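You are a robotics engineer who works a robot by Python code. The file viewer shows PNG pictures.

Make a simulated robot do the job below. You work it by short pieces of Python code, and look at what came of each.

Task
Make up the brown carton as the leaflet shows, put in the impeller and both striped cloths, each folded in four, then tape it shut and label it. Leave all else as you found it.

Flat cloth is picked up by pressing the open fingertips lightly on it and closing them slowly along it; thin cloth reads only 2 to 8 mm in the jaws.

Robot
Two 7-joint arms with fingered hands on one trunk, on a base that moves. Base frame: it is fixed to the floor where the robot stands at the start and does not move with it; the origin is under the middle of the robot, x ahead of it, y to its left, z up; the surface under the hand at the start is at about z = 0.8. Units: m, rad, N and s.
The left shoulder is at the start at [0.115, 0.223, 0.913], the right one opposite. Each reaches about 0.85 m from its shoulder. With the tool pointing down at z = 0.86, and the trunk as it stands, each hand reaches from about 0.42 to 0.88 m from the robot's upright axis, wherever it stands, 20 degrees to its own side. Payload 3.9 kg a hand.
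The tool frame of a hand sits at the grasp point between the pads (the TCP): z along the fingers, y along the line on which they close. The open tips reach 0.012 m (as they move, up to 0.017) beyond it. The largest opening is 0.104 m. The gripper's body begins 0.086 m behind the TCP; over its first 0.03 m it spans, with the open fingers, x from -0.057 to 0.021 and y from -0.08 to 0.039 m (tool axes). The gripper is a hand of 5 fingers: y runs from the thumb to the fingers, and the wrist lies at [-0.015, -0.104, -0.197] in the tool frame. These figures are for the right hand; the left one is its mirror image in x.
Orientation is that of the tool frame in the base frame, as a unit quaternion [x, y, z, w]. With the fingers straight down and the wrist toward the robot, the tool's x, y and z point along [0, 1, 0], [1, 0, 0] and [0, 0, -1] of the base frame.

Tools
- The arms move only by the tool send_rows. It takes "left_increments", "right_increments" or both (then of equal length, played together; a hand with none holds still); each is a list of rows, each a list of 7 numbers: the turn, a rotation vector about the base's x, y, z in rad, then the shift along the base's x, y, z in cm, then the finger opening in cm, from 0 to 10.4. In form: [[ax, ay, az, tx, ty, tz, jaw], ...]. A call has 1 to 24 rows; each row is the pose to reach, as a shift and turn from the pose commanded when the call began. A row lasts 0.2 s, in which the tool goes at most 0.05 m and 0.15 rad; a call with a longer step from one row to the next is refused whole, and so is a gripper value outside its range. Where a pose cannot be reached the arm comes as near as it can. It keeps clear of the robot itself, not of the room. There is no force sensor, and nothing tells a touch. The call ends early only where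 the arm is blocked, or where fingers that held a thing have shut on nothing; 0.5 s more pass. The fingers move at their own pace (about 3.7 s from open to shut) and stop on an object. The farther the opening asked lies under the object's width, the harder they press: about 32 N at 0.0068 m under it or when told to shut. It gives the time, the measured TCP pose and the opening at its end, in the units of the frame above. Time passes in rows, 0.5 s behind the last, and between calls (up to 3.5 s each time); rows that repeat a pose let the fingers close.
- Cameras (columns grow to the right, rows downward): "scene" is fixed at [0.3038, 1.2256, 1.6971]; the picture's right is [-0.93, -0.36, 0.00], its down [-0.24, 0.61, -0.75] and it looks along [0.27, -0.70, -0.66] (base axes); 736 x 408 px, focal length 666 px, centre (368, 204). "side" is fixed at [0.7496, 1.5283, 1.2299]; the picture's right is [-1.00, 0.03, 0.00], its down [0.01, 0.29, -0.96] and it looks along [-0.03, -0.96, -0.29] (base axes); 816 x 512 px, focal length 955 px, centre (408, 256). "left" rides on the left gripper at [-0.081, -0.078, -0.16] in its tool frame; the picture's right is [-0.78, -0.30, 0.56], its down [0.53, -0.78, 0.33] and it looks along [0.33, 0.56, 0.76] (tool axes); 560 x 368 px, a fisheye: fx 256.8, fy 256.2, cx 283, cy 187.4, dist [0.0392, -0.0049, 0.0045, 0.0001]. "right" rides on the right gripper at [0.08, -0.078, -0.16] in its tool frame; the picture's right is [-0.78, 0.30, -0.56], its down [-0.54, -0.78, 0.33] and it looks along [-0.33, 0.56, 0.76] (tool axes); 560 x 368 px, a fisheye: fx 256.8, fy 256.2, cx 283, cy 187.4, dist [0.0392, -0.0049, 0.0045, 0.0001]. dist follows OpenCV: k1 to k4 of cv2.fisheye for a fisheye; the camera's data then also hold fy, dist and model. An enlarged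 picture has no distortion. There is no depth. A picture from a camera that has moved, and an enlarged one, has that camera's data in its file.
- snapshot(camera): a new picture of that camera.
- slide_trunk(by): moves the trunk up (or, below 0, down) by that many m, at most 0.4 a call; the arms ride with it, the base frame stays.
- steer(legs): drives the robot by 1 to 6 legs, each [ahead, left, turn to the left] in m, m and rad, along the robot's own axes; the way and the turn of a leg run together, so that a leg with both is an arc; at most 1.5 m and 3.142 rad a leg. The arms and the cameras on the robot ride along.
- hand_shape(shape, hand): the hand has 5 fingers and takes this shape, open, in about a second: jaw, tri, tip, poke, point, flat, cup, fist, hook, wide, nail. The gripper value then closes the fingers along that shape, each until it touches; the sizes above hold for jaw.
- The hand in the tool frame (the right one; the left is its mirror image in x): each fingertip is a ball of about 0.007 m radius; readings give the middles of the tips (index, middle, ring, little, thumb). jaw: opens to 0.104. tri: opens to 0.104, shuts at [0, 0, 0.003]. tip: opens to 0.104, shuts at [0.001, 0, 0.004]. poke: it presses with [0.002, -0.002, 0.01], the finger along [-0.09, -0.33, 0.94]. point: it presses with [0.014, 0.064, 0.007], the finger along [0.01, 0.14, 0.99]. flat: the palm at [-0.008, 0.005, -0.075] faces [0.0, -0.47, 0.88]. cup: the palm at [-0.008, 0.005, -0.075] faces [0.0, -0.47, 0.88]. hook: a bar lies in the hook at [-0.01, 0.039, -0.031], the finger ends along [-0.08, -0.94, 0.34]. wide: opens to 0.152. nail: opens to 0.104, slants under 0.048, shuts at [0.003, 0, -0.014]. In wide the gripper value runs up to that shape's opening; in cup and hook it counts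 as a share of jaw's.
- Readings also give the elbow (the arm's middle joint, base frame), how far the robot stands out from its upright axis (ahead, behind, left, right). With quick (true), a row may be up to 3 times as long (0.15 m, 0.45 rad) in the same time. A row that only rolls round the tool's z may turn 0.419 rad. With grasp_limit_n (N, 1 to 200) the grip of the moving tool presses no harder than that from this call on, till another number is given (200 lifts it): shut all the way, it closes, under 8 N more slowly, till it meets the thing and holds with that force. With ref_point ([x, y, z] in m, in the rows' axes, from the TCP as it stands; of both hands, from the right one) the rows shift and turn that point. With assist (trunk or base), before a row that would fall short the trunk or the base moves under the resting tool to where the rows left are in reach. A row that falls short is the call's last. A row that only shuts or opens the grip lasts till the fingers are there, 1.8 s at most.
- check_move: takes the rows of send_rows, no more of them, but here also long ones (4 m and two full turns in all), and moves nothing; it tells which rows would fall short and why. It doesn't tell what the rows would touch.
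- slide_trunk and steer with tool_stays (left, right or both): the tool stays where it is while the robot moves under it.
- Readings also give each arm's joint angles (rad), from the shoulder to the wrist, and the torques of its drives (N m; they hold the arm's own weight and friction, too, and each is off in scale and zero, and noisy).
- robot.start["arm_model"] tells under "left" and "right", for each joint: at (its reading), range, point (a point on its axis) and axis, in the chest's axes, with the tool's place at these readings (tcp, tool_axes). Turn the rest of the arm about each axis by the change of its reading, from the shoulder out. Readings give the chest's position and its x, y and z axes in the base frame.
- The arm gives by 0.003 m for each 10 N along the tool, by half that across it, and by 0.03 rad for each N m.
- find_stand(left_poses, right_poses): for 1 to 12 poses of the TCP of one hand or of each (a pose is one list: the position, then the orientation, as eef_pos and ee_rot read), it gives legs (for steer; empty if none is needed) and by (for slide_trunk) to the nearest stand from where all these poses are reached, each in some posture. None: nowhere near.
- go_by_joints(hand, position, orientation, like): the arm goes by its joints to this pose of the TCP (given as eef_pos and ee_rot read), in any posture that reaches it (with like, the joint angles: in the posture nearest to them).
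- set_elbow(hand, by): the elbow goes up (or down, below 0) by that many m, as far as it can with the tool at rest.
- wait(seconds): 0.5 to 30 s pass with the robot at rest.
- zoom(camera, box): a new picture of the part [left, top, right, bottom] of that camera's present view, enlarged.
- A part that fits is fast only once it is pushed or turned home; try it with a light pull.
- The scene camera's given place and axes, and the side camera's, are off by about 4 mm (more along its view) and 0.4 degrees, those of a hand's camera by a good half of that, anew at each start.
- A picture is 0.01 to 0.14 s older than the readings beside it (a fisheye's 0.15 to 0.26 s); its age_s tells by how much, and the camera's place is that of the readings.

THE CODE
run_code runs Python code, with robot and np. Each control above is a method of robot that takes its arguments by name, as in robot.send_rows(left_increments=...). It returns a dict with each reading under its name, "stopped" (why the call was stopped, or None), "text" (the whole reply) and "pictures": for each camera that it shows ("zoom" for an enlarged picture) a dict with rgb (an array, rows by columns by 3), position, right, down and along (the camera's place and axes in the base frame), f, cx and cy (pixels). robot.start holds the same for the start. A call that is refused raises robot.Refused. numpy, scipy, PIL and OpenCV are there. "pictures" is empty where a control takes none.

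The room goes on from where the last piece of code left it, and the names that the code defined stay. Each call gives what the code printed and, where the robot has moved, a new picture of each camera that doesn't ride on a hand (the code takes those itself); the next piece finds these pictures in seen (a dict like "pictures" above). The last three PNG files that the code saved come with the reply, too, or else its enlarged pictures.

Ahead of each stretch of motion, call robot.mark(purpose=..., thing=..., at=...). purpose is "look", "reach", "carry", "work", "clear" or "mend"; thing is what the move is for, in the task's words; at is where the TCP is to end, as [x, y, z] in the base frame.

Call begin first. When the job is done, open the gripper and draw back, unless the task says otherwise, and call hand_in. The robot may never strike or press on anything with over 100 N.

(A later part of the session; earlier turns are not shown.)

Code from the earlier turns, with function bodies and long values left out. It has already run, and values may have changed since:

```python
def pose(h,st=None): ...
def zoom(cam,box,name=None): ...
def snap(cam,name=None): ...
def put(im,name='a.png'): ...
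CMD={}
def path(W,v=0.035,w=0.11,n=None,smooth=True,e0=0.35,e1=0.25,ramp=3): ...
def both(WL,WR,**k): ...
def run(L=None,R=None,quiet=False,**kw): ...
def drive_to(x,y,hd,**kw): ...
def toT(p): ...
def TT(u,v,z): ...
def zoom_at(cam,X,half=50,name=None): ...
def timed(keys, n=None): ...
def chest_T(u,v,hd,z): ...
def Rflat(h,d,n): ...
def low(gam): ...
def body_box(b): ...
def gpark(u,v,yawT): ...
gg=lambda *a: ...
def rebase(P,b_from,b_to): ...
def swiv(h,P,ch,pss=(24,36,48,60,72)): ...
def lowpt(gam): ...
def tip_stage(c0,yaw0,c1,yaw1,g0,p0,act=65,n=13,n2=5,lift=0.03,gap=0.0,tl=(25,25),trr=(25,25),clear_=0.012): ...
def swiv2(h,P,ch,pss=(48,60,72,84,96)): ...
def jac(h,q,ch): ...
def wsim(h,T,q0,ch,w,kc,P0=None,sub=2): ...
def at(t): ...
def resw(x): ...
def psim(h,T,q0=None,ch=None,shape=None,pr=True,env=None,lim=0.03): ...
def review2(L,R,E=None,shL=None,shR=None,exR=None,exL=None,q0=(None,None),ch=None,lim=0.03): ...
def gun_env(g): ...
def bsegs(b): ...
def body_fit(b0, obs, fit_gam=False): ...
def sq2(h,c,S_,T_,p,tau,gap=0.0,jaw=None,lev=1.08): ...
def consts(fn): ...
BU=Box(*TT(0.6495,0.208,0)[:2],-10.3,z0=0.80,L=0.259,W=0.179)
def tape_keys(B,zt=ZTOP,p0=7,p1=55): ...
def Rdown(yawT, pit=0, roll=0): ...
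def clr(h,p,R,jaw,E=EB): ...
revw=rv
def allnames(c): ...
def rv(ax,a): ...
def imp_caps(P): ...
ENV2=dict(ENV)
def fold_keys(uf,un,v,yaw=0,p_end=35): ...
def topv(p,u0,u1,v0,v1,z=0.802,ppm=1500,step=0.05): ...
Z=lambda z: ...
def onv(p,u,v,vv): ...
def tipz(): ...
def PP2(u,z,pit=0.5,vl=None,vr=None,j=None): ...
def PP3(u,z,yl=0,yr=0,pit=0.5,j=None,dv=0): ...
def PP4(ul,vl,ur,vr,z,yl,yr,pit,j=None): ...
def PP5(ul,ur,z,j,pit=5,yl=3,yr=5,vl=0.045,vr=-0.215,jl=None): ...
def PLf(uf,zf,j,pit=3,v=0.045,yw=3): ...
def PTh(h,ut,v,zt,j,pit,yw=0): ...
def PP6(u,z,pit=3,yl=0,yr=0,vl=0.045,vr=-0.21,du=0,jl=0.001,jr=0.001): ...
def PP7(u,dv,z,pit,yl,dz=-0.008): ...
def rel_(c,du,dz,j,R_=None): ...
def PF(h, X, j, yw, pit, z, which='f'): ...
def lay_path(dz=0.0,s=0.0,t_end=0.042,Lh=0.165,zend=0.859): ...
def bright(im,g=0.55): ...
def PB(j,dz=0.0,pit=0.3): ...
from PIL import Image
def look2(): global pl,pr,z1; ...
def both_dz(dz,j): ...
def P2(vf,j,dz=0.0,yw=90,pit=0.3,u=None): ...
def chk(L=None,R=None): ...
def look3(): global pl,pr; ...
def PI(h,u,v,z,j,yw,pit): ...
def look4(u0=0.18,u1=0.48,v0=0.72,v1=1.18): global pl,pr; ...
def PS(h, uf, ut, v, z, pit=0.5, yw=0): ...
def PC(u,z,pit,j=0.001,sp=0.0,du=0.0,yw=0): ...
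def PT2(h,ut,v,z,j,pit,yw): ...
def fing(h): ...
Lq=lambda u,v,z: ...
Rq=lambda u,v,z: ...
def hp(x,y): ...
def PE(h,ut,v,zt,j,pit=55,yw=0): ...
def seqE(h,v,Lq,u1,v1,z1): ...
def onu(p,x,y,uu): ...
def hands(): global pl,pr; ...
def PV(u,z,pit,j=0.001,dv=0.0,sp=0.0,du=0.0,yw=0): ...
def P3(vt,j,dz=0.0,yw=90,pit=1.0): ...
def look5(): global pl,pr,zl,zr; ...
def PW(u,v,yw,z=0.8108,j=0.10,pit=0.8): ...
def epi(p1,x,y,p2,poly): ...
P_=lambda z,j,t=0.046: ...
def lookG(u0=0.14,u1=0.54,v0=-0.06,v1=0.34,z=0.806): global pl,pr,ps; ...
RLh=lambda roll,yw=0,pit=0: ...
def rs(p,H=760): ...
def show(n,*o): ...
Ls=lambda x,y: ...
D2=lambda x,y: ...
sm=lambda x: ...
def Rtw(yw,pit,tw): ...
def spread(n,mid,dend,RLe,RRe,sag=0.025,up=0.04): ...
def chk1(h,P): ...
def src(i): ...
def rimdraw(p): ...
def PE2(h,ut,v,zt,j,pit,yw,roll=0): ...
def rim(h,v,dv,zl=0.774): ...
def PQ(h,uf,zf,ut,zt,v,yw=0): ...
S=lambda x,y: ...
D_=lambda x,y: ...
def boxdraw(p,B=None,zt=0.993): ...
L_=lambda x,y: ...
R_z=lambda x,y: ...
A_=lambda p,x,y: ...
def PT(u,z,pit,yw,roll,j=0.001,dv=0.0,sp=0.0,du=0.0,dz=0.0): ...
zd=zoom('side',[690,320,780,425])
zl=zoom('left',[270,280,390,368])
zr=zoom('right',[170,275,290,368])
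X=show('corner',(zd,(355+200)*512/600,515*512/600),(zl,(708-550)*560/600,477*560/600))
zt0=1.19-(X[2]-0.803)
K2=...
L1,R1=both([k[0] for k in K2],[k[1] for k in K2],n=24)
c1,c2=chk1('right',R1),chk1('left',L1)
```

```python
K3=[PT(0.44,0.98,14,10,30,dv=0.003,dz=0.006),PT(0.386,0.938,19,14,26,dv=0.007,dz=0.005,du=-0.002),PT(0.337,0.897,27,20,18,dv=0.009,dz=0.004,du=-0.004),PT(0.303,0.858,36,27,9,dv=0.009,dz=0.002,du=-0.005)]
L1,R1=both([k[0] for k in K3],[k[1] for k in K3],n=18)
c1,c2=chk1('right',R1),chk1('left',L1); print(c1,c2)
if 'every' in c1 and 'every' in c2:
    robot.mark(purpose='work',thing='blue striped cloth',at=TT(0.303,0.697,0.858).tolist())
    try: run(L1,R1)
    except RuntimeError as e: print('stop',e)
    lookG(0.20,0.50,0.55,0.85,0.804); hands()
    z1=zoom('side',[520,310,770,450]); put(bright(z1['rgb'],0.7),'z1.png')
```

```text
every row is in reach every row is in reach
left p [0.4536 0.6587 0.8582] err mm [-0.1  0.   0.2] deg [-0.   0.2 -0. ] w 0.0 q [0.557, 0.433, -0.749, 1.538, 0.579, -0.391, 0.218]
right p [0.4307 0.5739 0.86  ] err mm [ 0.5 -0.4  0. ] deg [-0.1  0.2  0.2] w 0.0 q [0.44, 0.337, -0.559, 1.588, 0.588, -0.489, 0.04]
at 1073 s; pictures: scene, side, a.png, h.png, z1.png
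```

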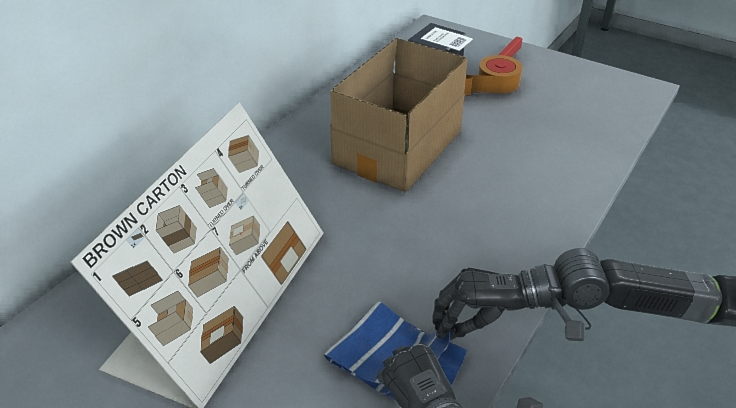

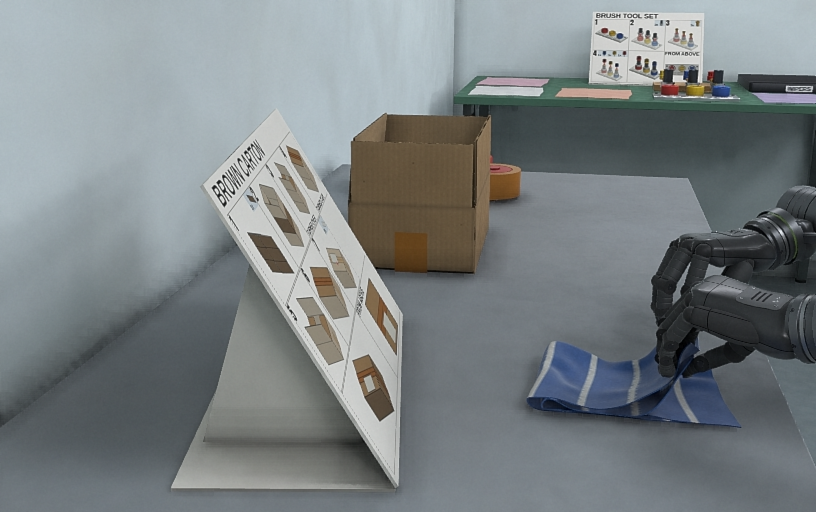

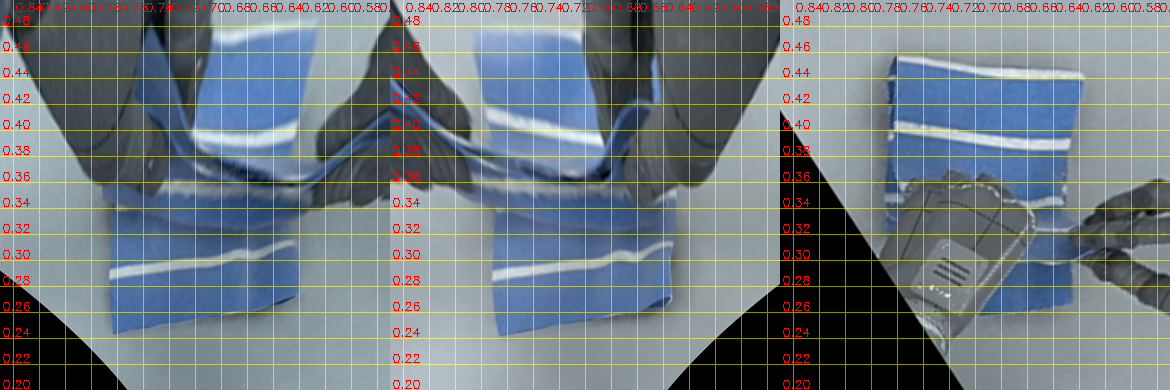

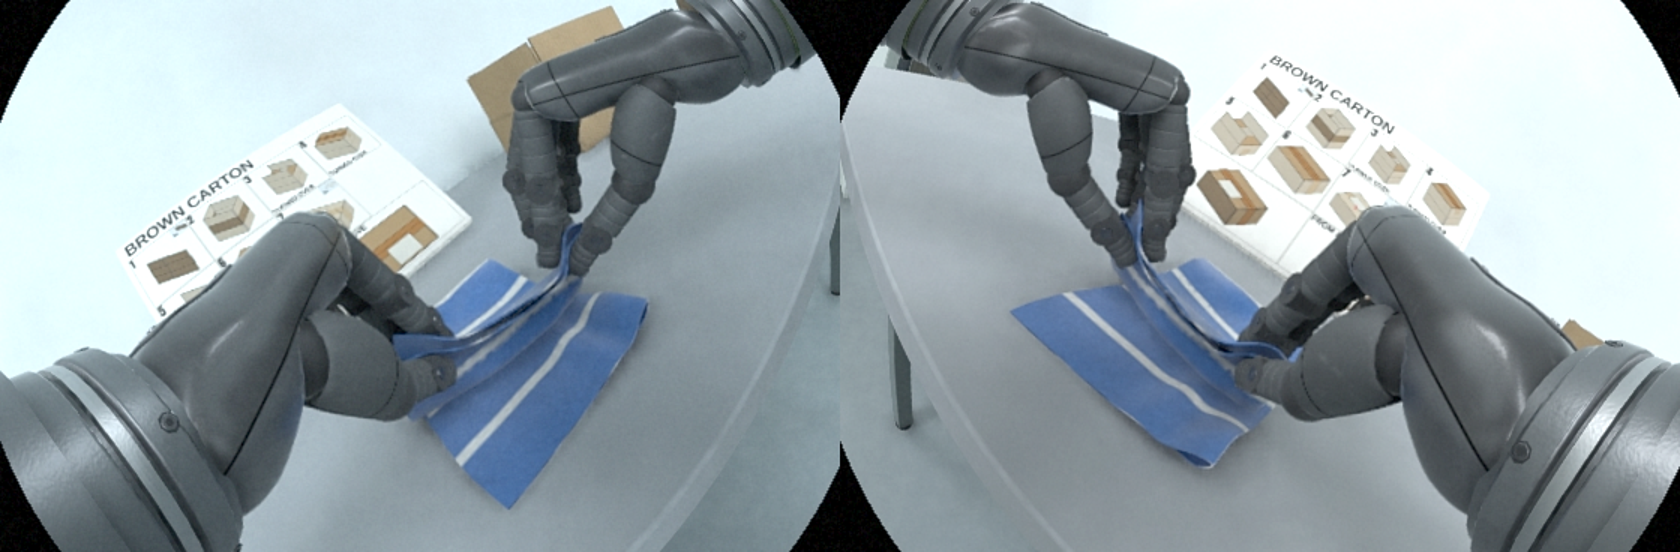

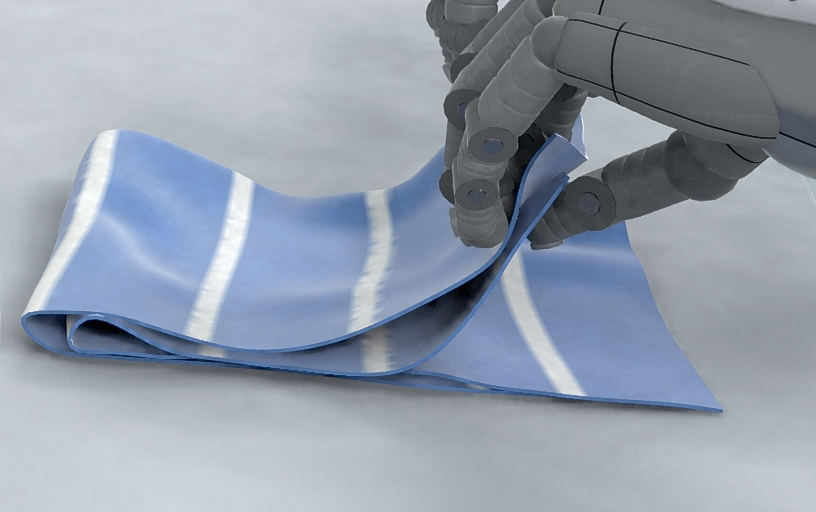

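```python
dv=0.008
keys=[(3,PT(0.288,0.842,42,33,3,dv=dv,du=0.0)),(6,PT(0.278,0.8265,45,35,0,dv=dv,du=0.004)),(7,PT(0.278,0.8265,45,35,0,dv=dv,du=0.004)),(9,PT(0.276,0.831,45,35,0,0.014,dv=dv,du=0.004)),(11,PT(0.252,0.835,45,35,0,0.022,dv=dv,sp=0.008,du=0.004)),(13,PT(0.232,0.853,42,33,0,0.03,dv=dv,sp=0.018,du=0.004))]
L1=timed([(0,CMD['left'])]+[(r,k[0]) for r,k in keys]); R1=timed([(0,CMD['right'])]+[(r,k[1]) for r,k in keys])
R1+=timed([(0,R1[-1]),(11,(TT(0.21,0.47,1.09),Rdown(35,14),0.035))]); L1+=timed([(0,L1[-1]),(4,(TT(0.25,0.78,0.90),Rdown(-27,28),0.042)),(11,(TT(0.325,0.79,0.905),Rdown(-3,2),0.05))])
_=revw(L1,R1,ENV2); c1,c2=chk1('right',R1),chk1('left',L1); print(c1,c2)
if 'every' in c1 and 'every' in c2:
    robot.mark(purpose='work',thing='blue striped cloth',at=TT(0.28,0.696,0.826).tolist())
    try:
        run(L1[:7],R1[:7])
        robot.mark(purpose='clear',thing='blue striped cloth',at=TT(0.325,0.79,0.905).tolist())
        run(L1[7:],R1[7:])
    except RuntimeError as e: print('stop',e)
    lookG(0.20,0.50,0.55,0.85,0.81)
    z1=zoom('side',[520,310,770,450]); put(bright(z1['rgb'],0.7),'z1.png')
```

```text
left n 24 ikerr 0.0000 margin 0.54 (J2 row 23) elbow z min 0.907 q [ 0.82  0.14 -0.56  1.42  0.22 -1.43  0.46] {'table': (0.01, 5)}
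right n 24 ikerr 0.0000 margin 0.42 (J4 row 18) elbow z min 0.892 q [ 0.85  0.83 -0.31  2.    1.19 -1.44  0.11] {'table': (0.01, 5)}
 arms 0.048 row 8 chest 0.213 steps [0.019, 0.117] [0.039, 0.067]
  near: table:L 0.010@7, table:R 0.010@7
every row is in reach every row is in reach
left p [0.4294 0.6623 0.8269] err mm [ 0.3 -0.7  0.4] deg [0.2 0.  0.1] w 0.0 q [0.421, 0.433, -0.752, 1.517, 0.461, -0.112, 0.115]
right p [0.4146 0.5762 0.8268] err mm [ 0.2 -0.5  0.3] deg [-0.   0.2 -0.1] w 0.0 q [0.368, 0.393, -0.658, 1.527, 0.597, -0.15, -0.084]
left p [0.4859 0.7018 0.905 ] err mm [ 0.1 -0.8  0. ] deg [ 0.   0.1 -0.2] w 0.0492 q [0.857, 0.199, -0.642, 1.436, 0.291, -1.419, 0.532]
right p [0.3062 0.4144 1.0895] err mm [ 0.9 -0.1 -0.5] deg [ 0.2 -0.   0. ] w 0.0356 q [0.84, 0.831, -0.304, 2.007, 1.185, -1.442, 0.113]
at 1079 s; pictures: scene, side, a.png, z1.png
```

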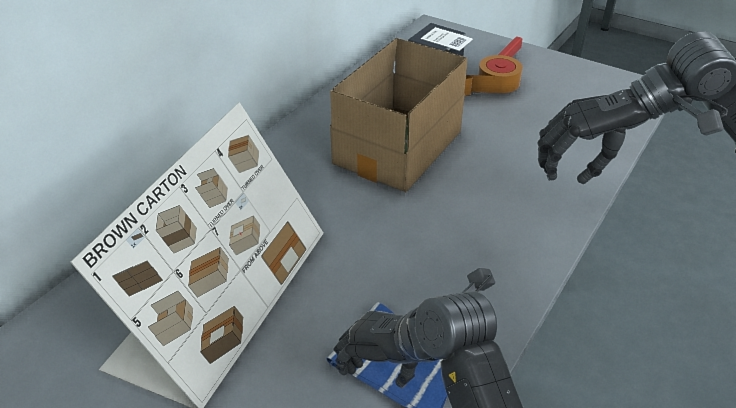

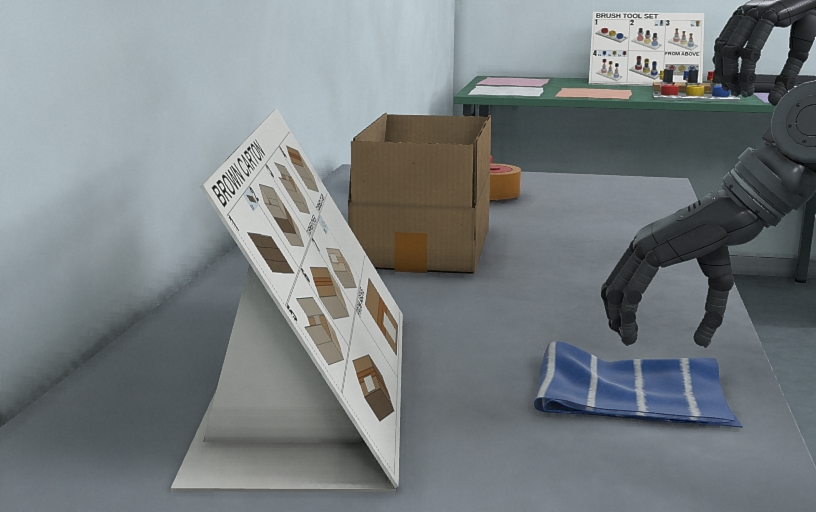

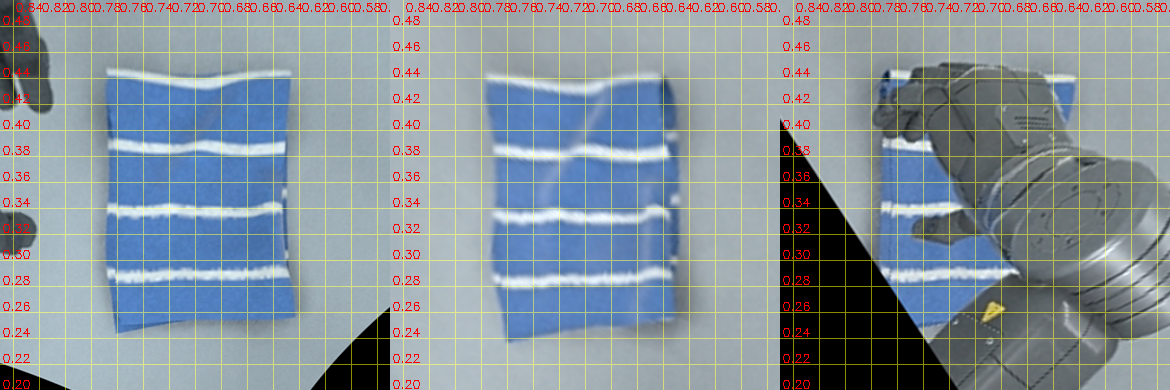

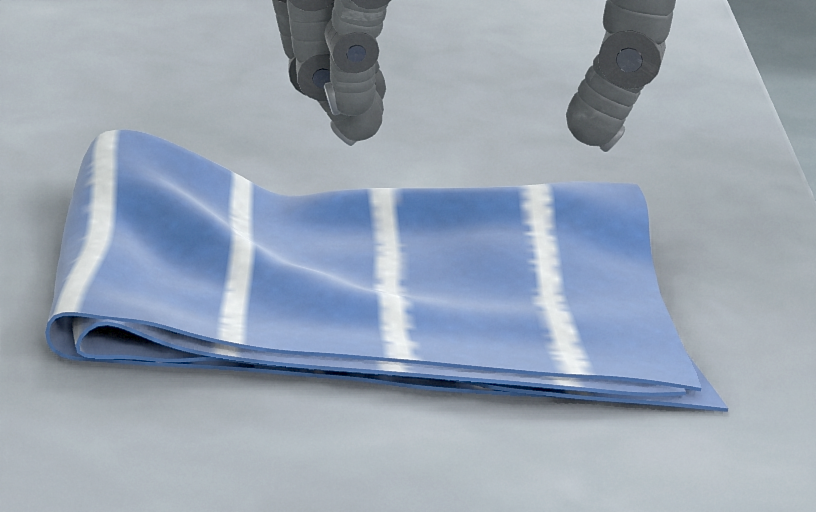

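```python
robot.mark(purpose='reach',thing='blue striped cloth',at=TT(0.425,0.694,0.815).tolist())
b=TT(-0.175,0.595,0); drive_to(b[0],b[1],-12.3)
print(toT(pose('left')[0]),toT(pose('right')[0]))
pl=snap('left'); ps=snap('scene')
put(np.hstack([bright(topv(p_,0.30,0.50,0.58,0.82,0.812,2500,0.02),0.75) for p_ in (pl,ps)]),'a.png')
```

```text
base [-0.0445, 0.6165, -0.217] None
[0.4343 0.6829 0.9053] [0.3142 0.3659 1.0899]
at 1081 s; pictures: scene, side, a.png
```

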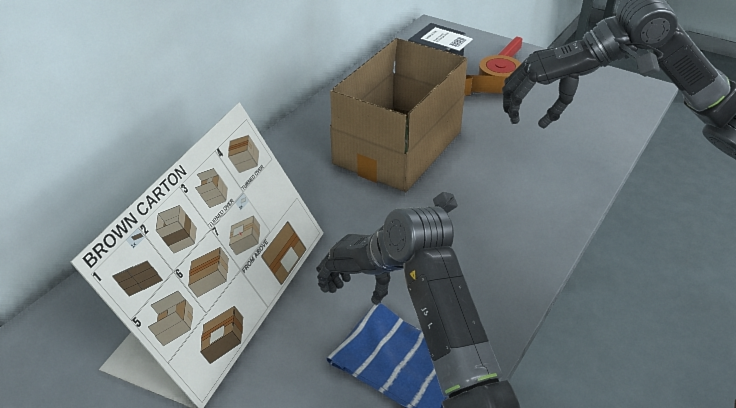

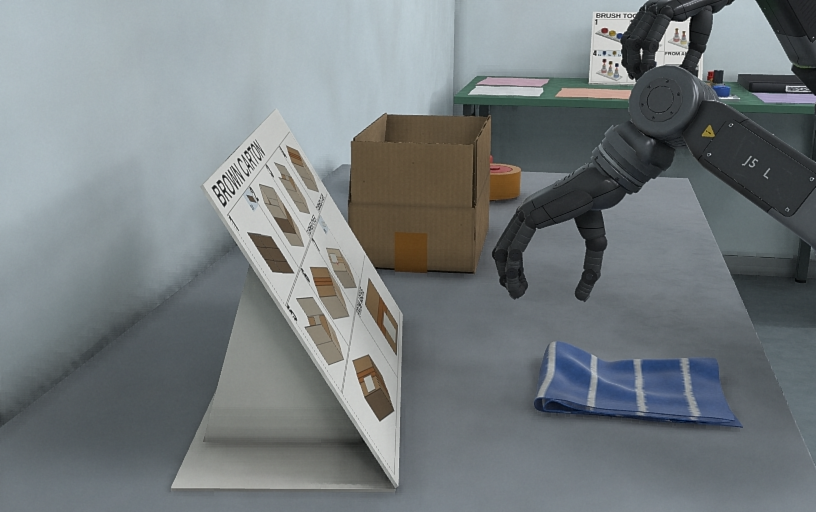

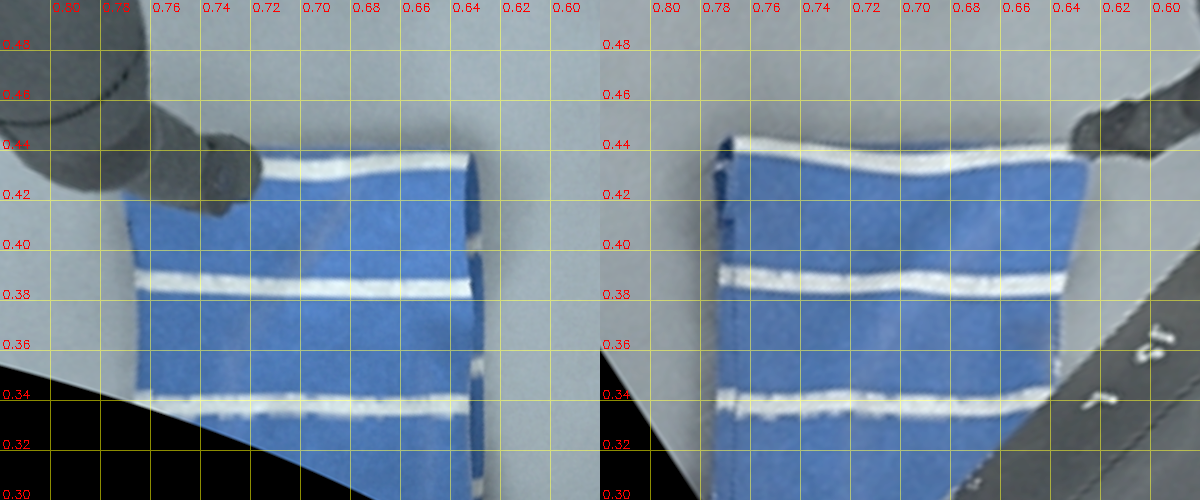

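```python
vp=0.696
P0=PQ('left',0.456,0.8085,0.392,0.814,vp)
L1=path([CMD['left'],(P0[0]+Z(0.03),P0[1],P0[2])],n=5)+[(P0[0]+Z(dz),P0[1],P0[2]) for dz in (0.016,0.006,0.001,0.0)]
L2=[PQ('left',uf,zf,0.392,0.814,vp) for uf,zf in zip(np.linspace(0.4515,0.424,7),np.linspace(0.8085,0.809,7))]
c=chk1('left',L1+L2); print(c)
if 'every' in c:
    try: run(L1+L2,None); tipz()
    except RuntimeError as e: print('stop',e)
    zd=zoom('side',[490,310,650,430]); put(bright(zd['rgb'],0.7),'z1.png')
    zl=zoom('left',[190,170,370,340]); put(bright(zl['rgb'],0.7),'z2.png')
```

```text
every row is in reach
left p [0.5478 0.5933 0.8148] err mm [0.1 0.4 0. ] deg [ 0.1  0.  -0.2] w 0.018 q [0.761, 0.183, -0.646, 1.312, 0.278, -1.381, 0.562]
right p [0.385  0.2903 1.0897] err mm [ 0.1 -0.3 -0.2] deg [0. 0. 0.] w 0.0356 q [0.84, 0.831, -0.304, 2.007, 1.185, -1.442, 0.113]
left z idx/mid/ring/thumb [0.8099 0.8102 0.8129 0.8161] u [0.4209 0.4229 0.422  0.4021] v [0.6898 0.7066 0.7244 0.6956] w 0.018
right z idx/mid/ring/thumb [1.0915 1.0915 1.0957 1.0811] u [0.3307 0.3409 0.3492 0.295 ] v [0.3842 0.3703 0.356  0.3523] w 0.0356
at 1085 s; pictures: scene, side, z1.png, z2.png
```

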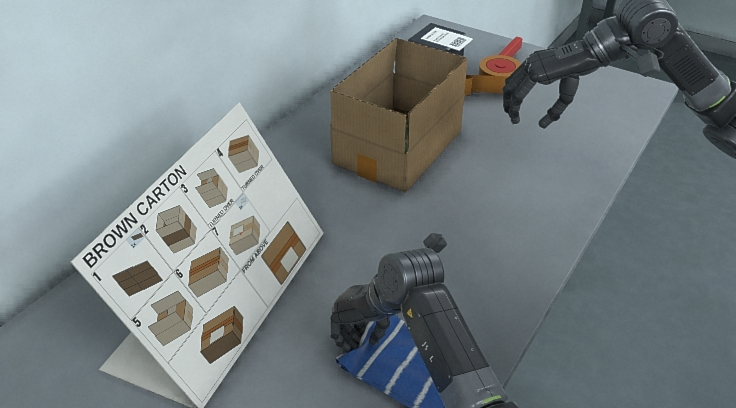

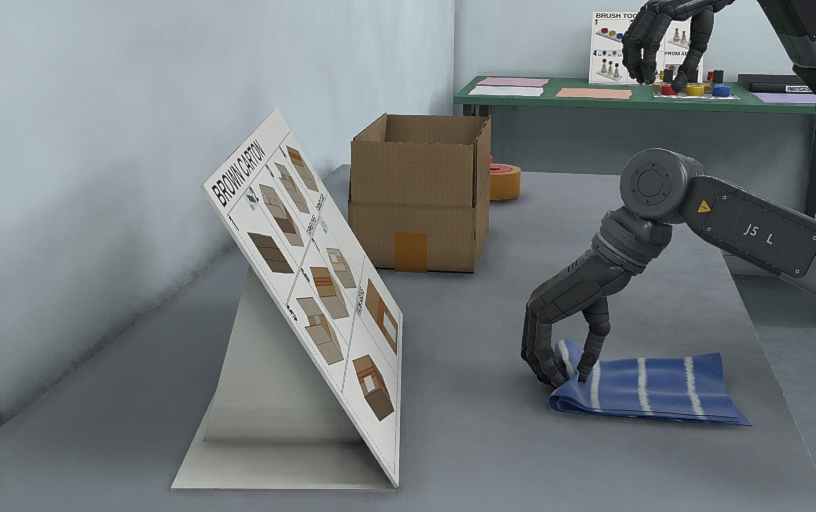

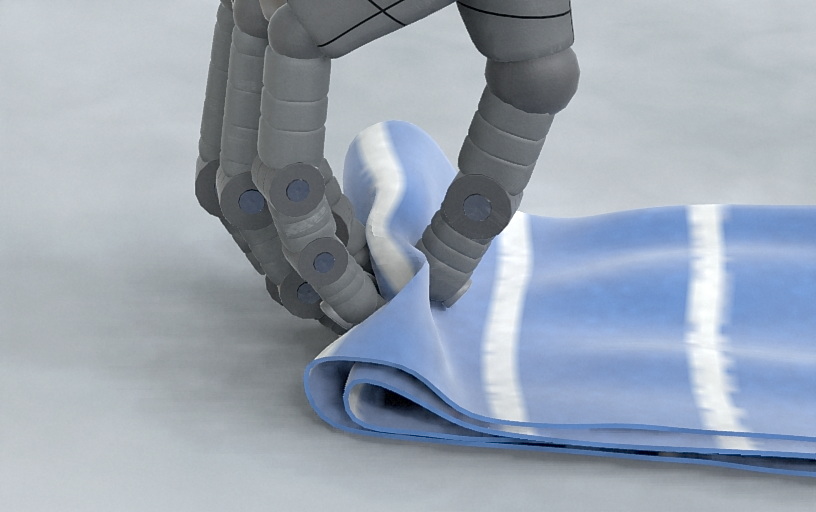

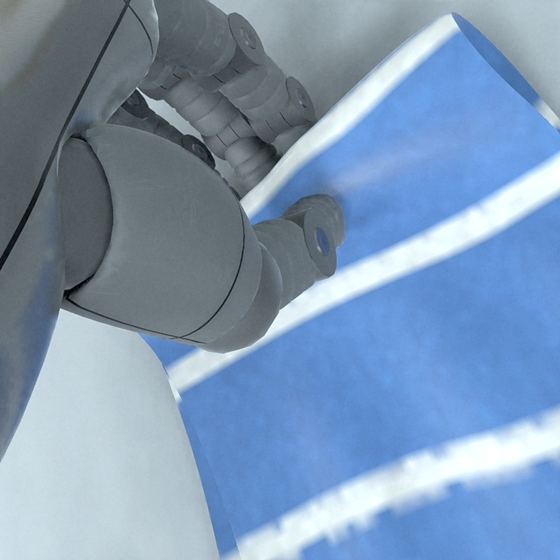

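```python
p0,R0,_=CMD['left']
L1=[(p0+Z(0.0),R0,0.011),(p0+Z(0.0005),R0,0.001),(p0+Z(0.0005),R0,0.001)]+[(p0+Z(dz)+TT(-du,0,0),R0,0.001) for dz,du in ((0.005,0),(0.012,0.0),(0.022,0.001),(0.035,0.003),(0.05,0.006))]
robot.mark(purpose='carry',thing='blue striped cloth',at=BU.P(0,-0.06,0.865).tolist())
try: run(L1,None); tipz()
except RuntimeError as e: print('stop',e)
zd=zoom('side',[510,270,770,435]); put(bright(zd['rgb'],0.7),'z1.png')
zl=zoom('left',[190,160,390,360]); put(bright(zl['rgb'],0.7),'z2.png')
```

```text
left p [0.5414 0.5946 0.865 ] err mm [-0.5  0.4  0.2] deg [-0.  -0.  -0.1] w 0.0 q [0.801, 0.195, -0.62, 1.426, 0.304, -1.522, 0.564]
right p [0.3849 0.2903 1.0898] err mm [ 0.  -0.3 -0.1] deg [0. 0. 0.] w 0.0356 q [0.84, 0.831, -0.304, 2.007, 1.185, -1.442, 0.113]
left z idx/mid/ring/thumb [0.8604 0.8601 0.8654 0.8622] u [0.4045 0.4064 0.4027 0.3915] v [0.6894 0.7071 0.7238 0.6969] w 0.0
right z idx/mid/ring/thumb [1.0916 1.0916 1.0958 1.0812] u [0.3306 0.3408 0.3491 0.2949] v [0.3842 0.3703 0.356  0.3523] w 0.0356
at 1089 s; pictures: scene, side, z1.png, z2.png
```

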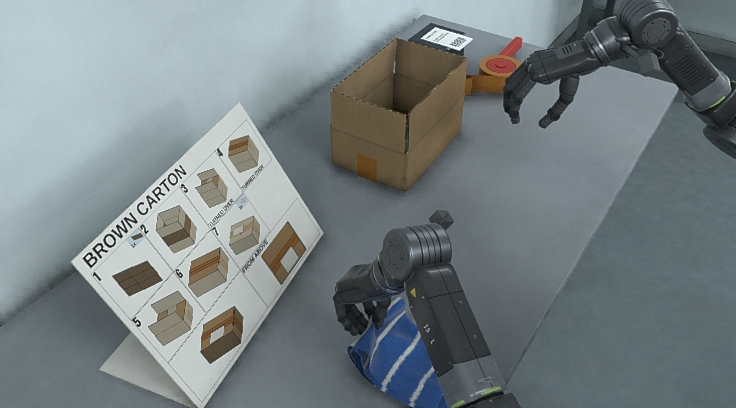

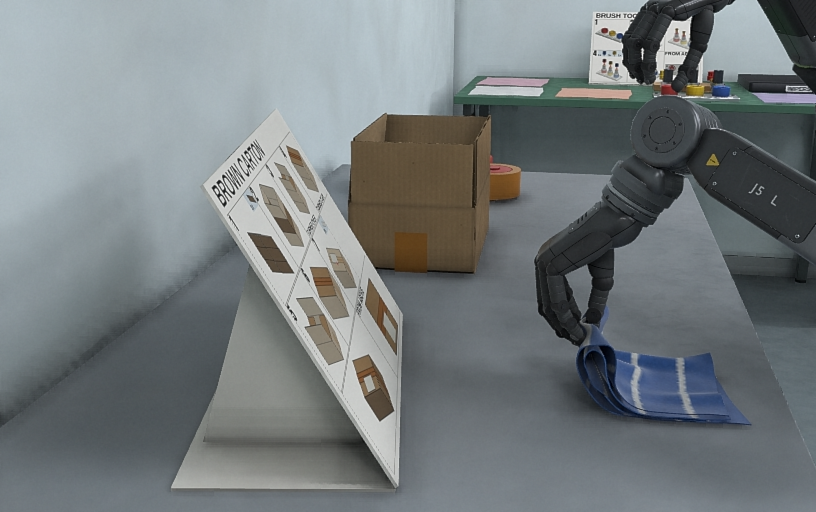

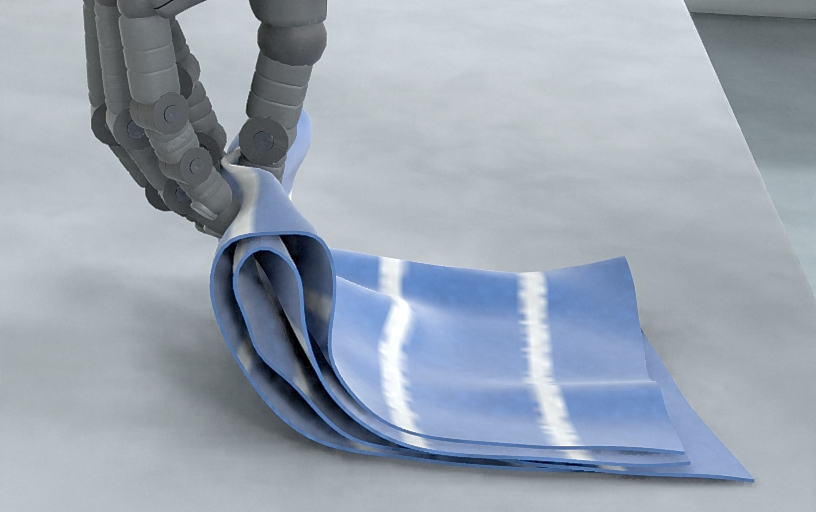

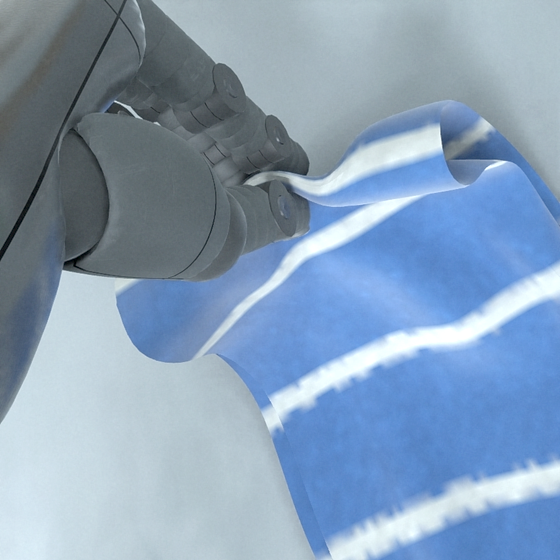

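```python
robot.mark(purpose='mend',thing='blue striped cloth',at=TT(0.42,0.696,0.815).tolist())
L1=[(p0+Z(dz)+TT(du,0,0),R0,0.001) for dz,du in ((0.04,-0.002),(0.028,0.004),(0.017,0.011),(0.009,0.016),(0.006,0.018))]
pe=L1[-1][0]
L1+=[(pe+TT(du,0,0)+Z(dz),R0,j) for du,dz,j in ((0.002,0.0,0.013),(0.004,0.001,0.019),(0.006,0.003,0.025),(0.008,0.006,0.031),(0.008,0.012,0.037),(0.006,0.02,0.043),(0.002,0.026,0.049),(-0.002,0.028,0.055))]
try: run(L1,None); tipz()
except RuntimeError as e: print('stop',e)
zd=zoom('side',[490,300,760,440]); put(bright(zd['rgb'],0.7),'z1.png')
pl=snap('left'); ps=snap('scene')
put(np.hstack([bright(topv(p_,0.22,0.50,0.58,0.82,0.812,2000,0.02),0.75) for p_ in (pl,ps)]),'a.png')
```

```text
left p [0.5635 0.5897 0.8486] err mm [ 0.1  0.2 -0.2] deg [ 0.1  0.  -0.2] w 0.052 q [0.841, 0.173, -0.639, 1.285, 0.312, -1.429, 0.545]
right p [0.385  0.2903 1.0897] err mm [ 0.1 -0.3 -0.2] deg [0. 0. 0.] w 0.0356 q [0.84, 0.833, -0.304, 2.007, 1.185, -1.442, 0.113]
left z idx/mid/ring/thumb [0.8397 0.8405 0.8441 0.8498] u [0.4584 0.4579 0.4596 0.3901] v [0.69   0.7068 0.7242 0.6965] w 0.052
right z idx/mid/ring/thumb [1.0915 1.0915 1.0957 1.0811] u [0.3307 0.3409 0.3492 0.295 ] v [0.3842 0.3703 0.356  0.3523] w 0.0356
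at 1092 s; pictures: scene, side, z1.png, a.png
```

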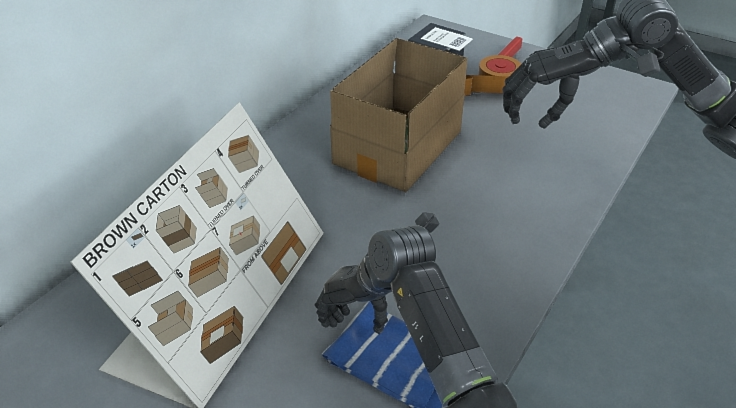

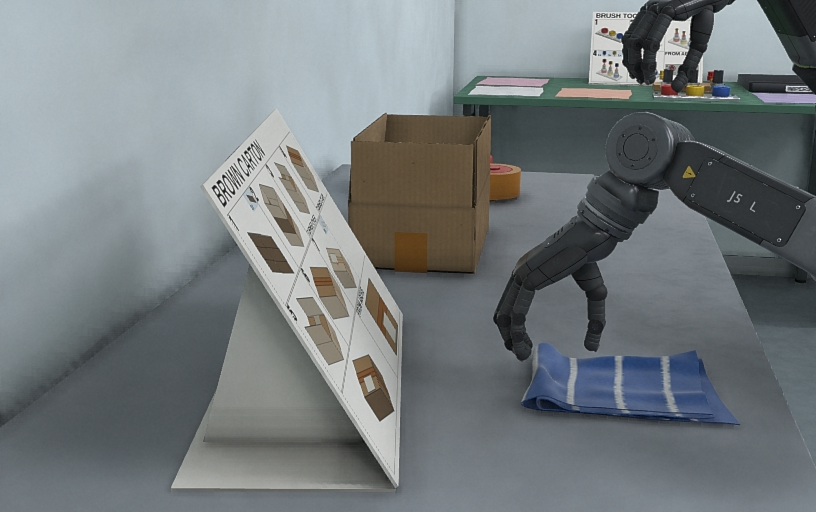

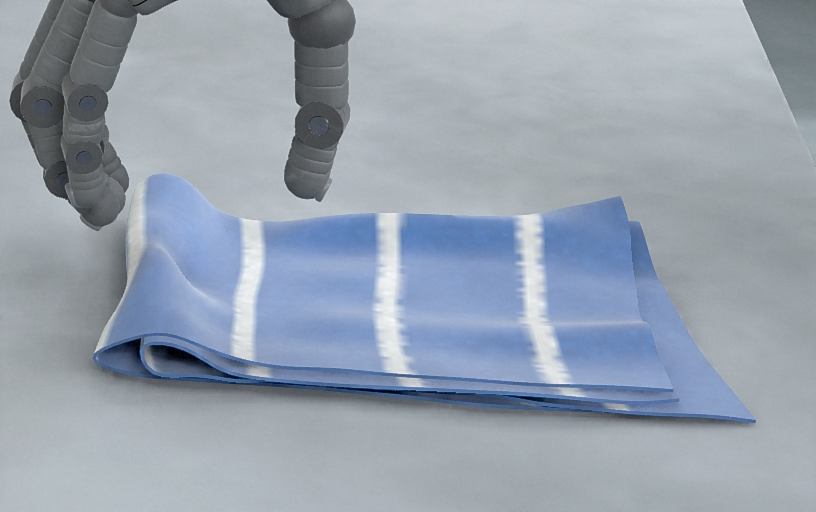

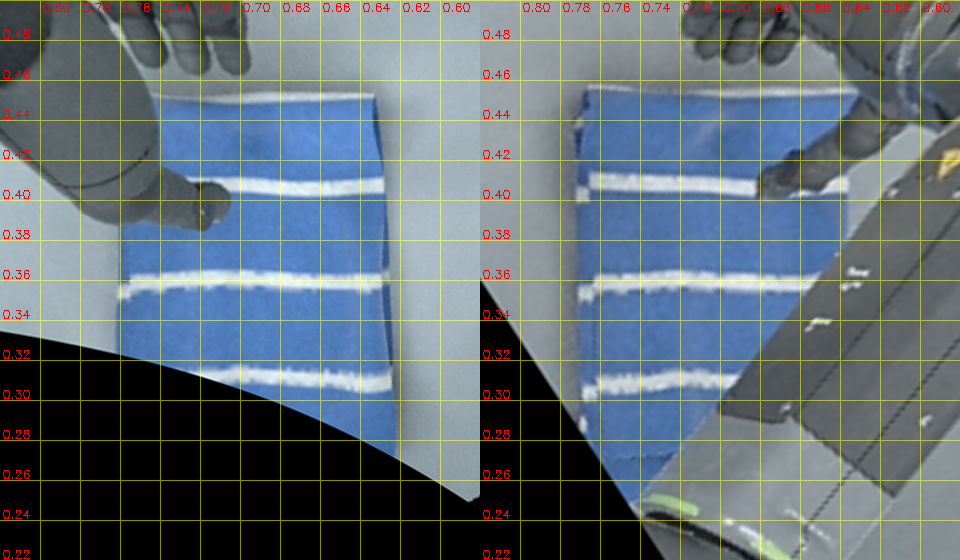

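```python
ut=0.396; zt=0.8128
P0=PQ('left',0.471,0.809,ut,zt,vp)
L1=path([CMD['left'],(P0[0]+Z(0.02),P0[1],P0[2])],n=3)+[(P0[0]+Z(dz),P0[1],P0[2]) for dz in (0.01,0.004,0.001,0.0)]
L2=[PQ('left',uf,zf,ut,zt,vp) for uf,zf in zip(np.linspace(0.4665,0.433,8),np.linspace(0.8088,0.8085,8))]
c=chk1('left',L1+L2); print(c,[round(x[2],4) for x in L2])
if 'every' in c:
    try: run(L1+L2,None); tipz()
    except RuntimeError as e: print('stop',e)
    zd=zoom('side',[490,310,650,430]); put(bright(zd['rgb'],0.7),'z1.png')
    zl=zoom('left',[190,170,370,340]); put(bright(zl['rgb'],0.7),'z2.png')
```

```text
every row is in reach [0.0564, 0.0516, 0.0467, 0.0419, 0.037, 0.0322, 0.0274, 0.0226]
left p [0.5538 0.5916 0.8137] err mm [-0.2  0.  -0.2] deg [ 0.  -0.1 -0.1] w 0.0248 q [0.756, 0.188, -0.653, 1.314, 0.258, -1.34, 0.574]
right p [0.385  0.2903 1.0897] err mm [ 0.1 -0.3 -0.2] deg [0. 0. 0.] w 0.0356 q [0.84, 0.831, -0.304, 2.007, 1.185, -1.442, 0.113]
left z idx/mid/ring/thumb [0.8087 0.8077 0.8126 0.8127] u [0.4342 0.4359 0.4329 0.3974] v [0.6893 0.7066 0.724  0.696 ] w 0.0248
right z idx/mid/ring/thumb [1.0915 1.0915 1.0957 1.0811] u [0.3307 0.3409 0.3492 0.295 ] v [0.3842 0.3703 0.356  0.3523] w 0.0356
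at 1096 s; pictures: scene, side, z1.png, z2.png
```

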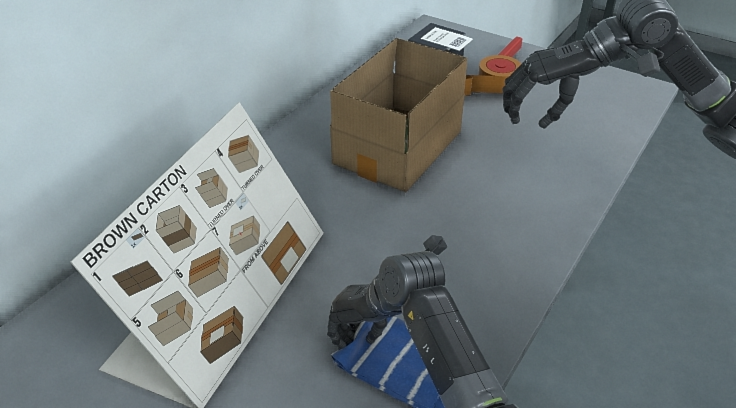

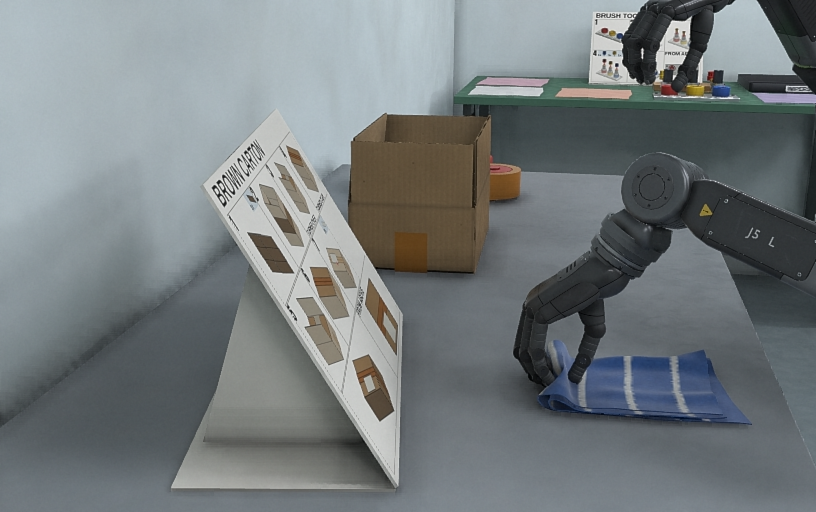

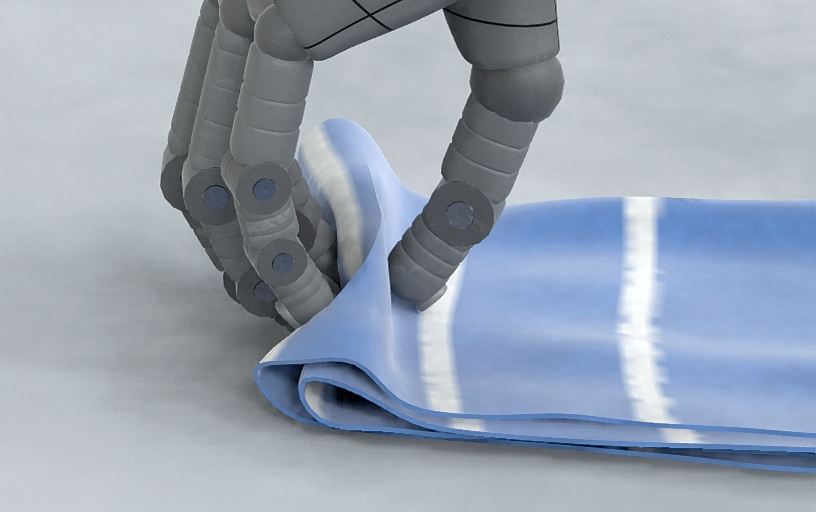

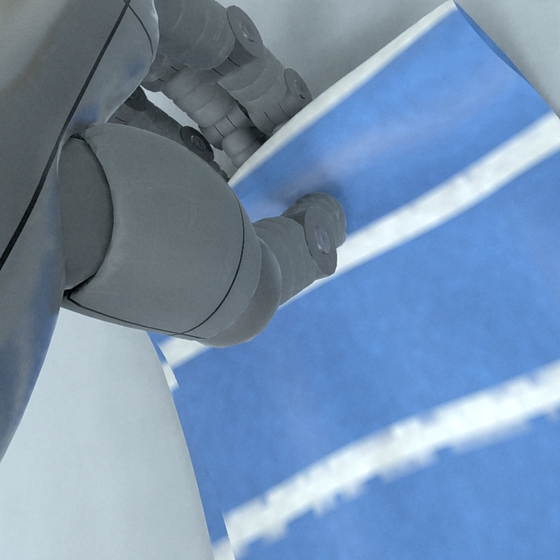

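```python
ut=0.397; zt=0.8103
L2=[PQ('left',0.434,0.8085,ut,zt,vp)]+[PQ('left',uf,0.8085,ut,zt,vp) for uf in (0.4295,0.425)]
p0,R0,_=L2[-1]; print([round(x[2],4) for x in L2])
L2[0]=(L2[0][0],L2[0][1],CMD['left'][2])
L2+=[(p0+TT(-0.002,0,0)+Z(0.001),R0,0.006),(p0+TT(-0.002,0,0)+Z(0.002),R0,0.001),(p0+TT(-0.002,0,0)+Z(0.002),R0,0.001)]
L2+=[(p0+Z(dz)+TT(-0.002-du,0,0),R0,0.001) for dz,du in ((0.006,0),(0.013,0.0),(0.023,0.001),(0.035,0.003),(0.048,0.006))]
robot.mark(purpose='carry',thing='blue striped cloth',at=BU.P(0,-0.06,0.865).tolist())
try: run(L2,None); tipz()
except RuntimeError as e: print('stop',e)
zd=zoom('side',[510,270,770,435]); put(bright(zd['rgb'],0.7),'z1.png')
zl=zoom('left',[190,160,390,360]); put(bright(zl['rgb'],0.7),'z2.png')
```

```text
[0.0223, 0.0178, 0.0132]
left p [0.5424 0.5944 0.8606] err mm [-0.2  0.3 -0.2] deg [-0.1 -0.1 -0. ] w 0.0 q [0.745, 0.222, -0.635, 1.499, 0.239, -1.447, 0.6]
right p [0.3849 0.2903 1.0898] err mm [ 0.  -0.3 -0.1] deg [0. 0. 0.] w 0.0356 q [0.84, 0.831, -0.304, 2.005, 1.185, -1.442, 0.113]
left z idx/mid/ring/thumb [0.8571 0.8555 0.8608 0.8561] u [0.4068 0.4071 0.4031 0.3942] v [0.6904 0.7072 0.724  0.6974] w 0.0
right z idx/mid/ring/thumb [1.0916 1.0916 1.0958 1.0812] u [0.3306 0.3408 0.3491 0.2949] v [0.3842 0.3703 0.356  0.3523] w 0.0356
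at 1099 s; pictures: scene, side, z1.png, z2.png
```

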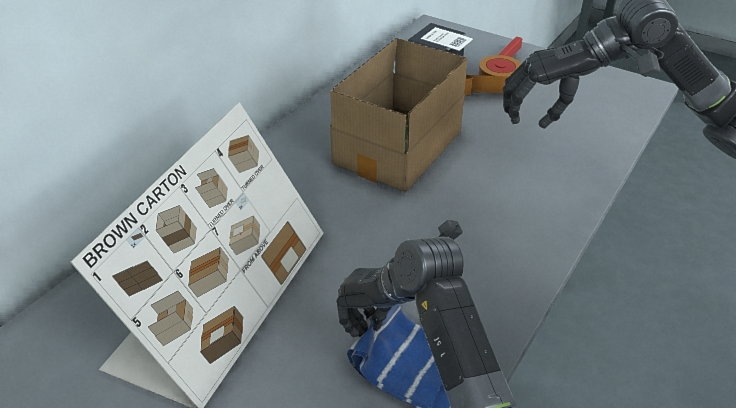

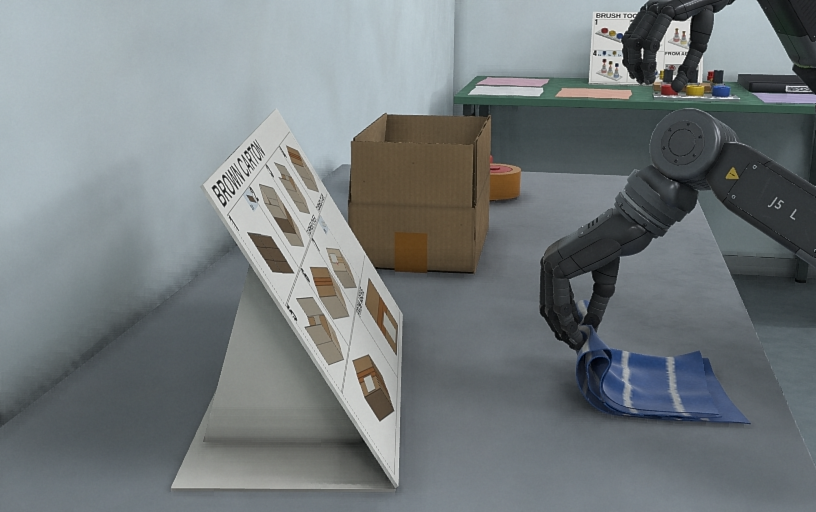

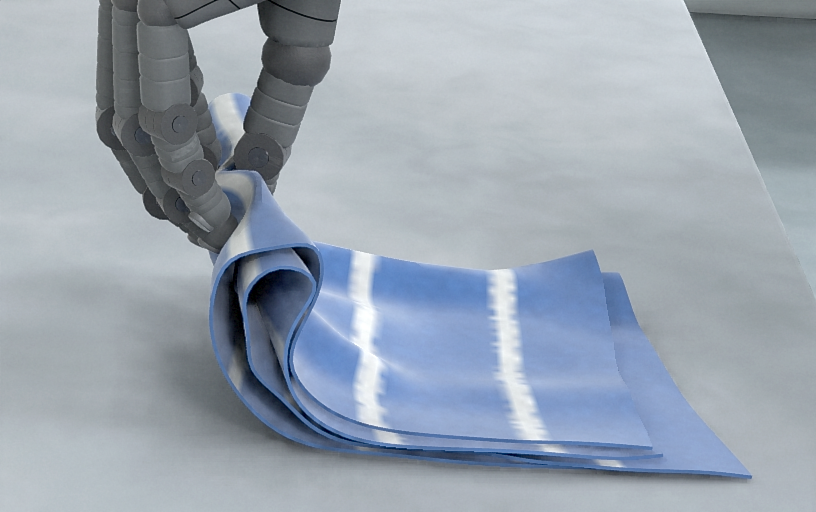

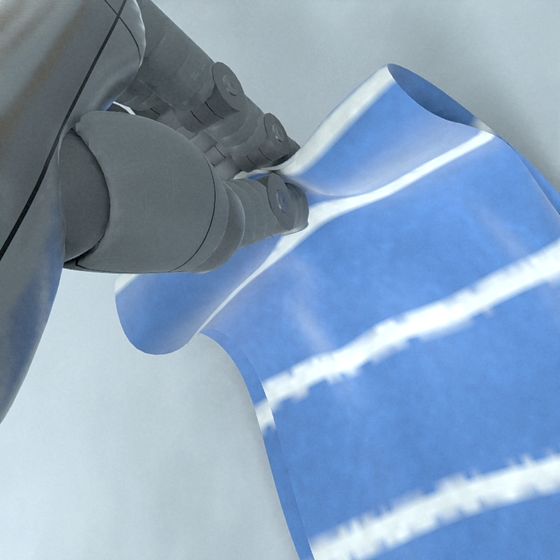

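```python
jh=0.001
WL=[CMD['left'],(TT(0.375,0.697,0.925),Rdown(-1,-5),jh),(TT(0.35,0.697,1.0),Rdown(-4,-2),jh),(TT(0.35,0.695,1.04),Rdown(-10,0),jh)]
L1=path(WL,v=0.02)
try: run(L1,None)
except RuntimeError as e: print('stop',e)
hands()
X=CMD['left'][0]-Z(0.09)
zr=zoom_at('right',X,65); zd=zoom_at('side',X,120)
Image.fromarray(np.hstack([rs(zr,700),rs(zd,700)[:,250:850]])).save('z1.png')
```

```text
left p [0.4904 0.6042 1.0399] err mm [ 0.4 -0.3 -0.1] deg [ 0.2  0.1 -0. ] w 0.0 q [0.969, 0.25, -0.527, 1.826, 0.483, -1.888, 0.503]
right p [0.385  0.2903 1.0897] err mm [ 0.1 -0.3 -0.2] deg [0. 0. 0.] w 0.0356 q [0.84, 0.831, -0.304, 2.005, 1.185, -1.44, 0.113]
at 1104 s; pictures: scene, side, h.png, z1.png
```

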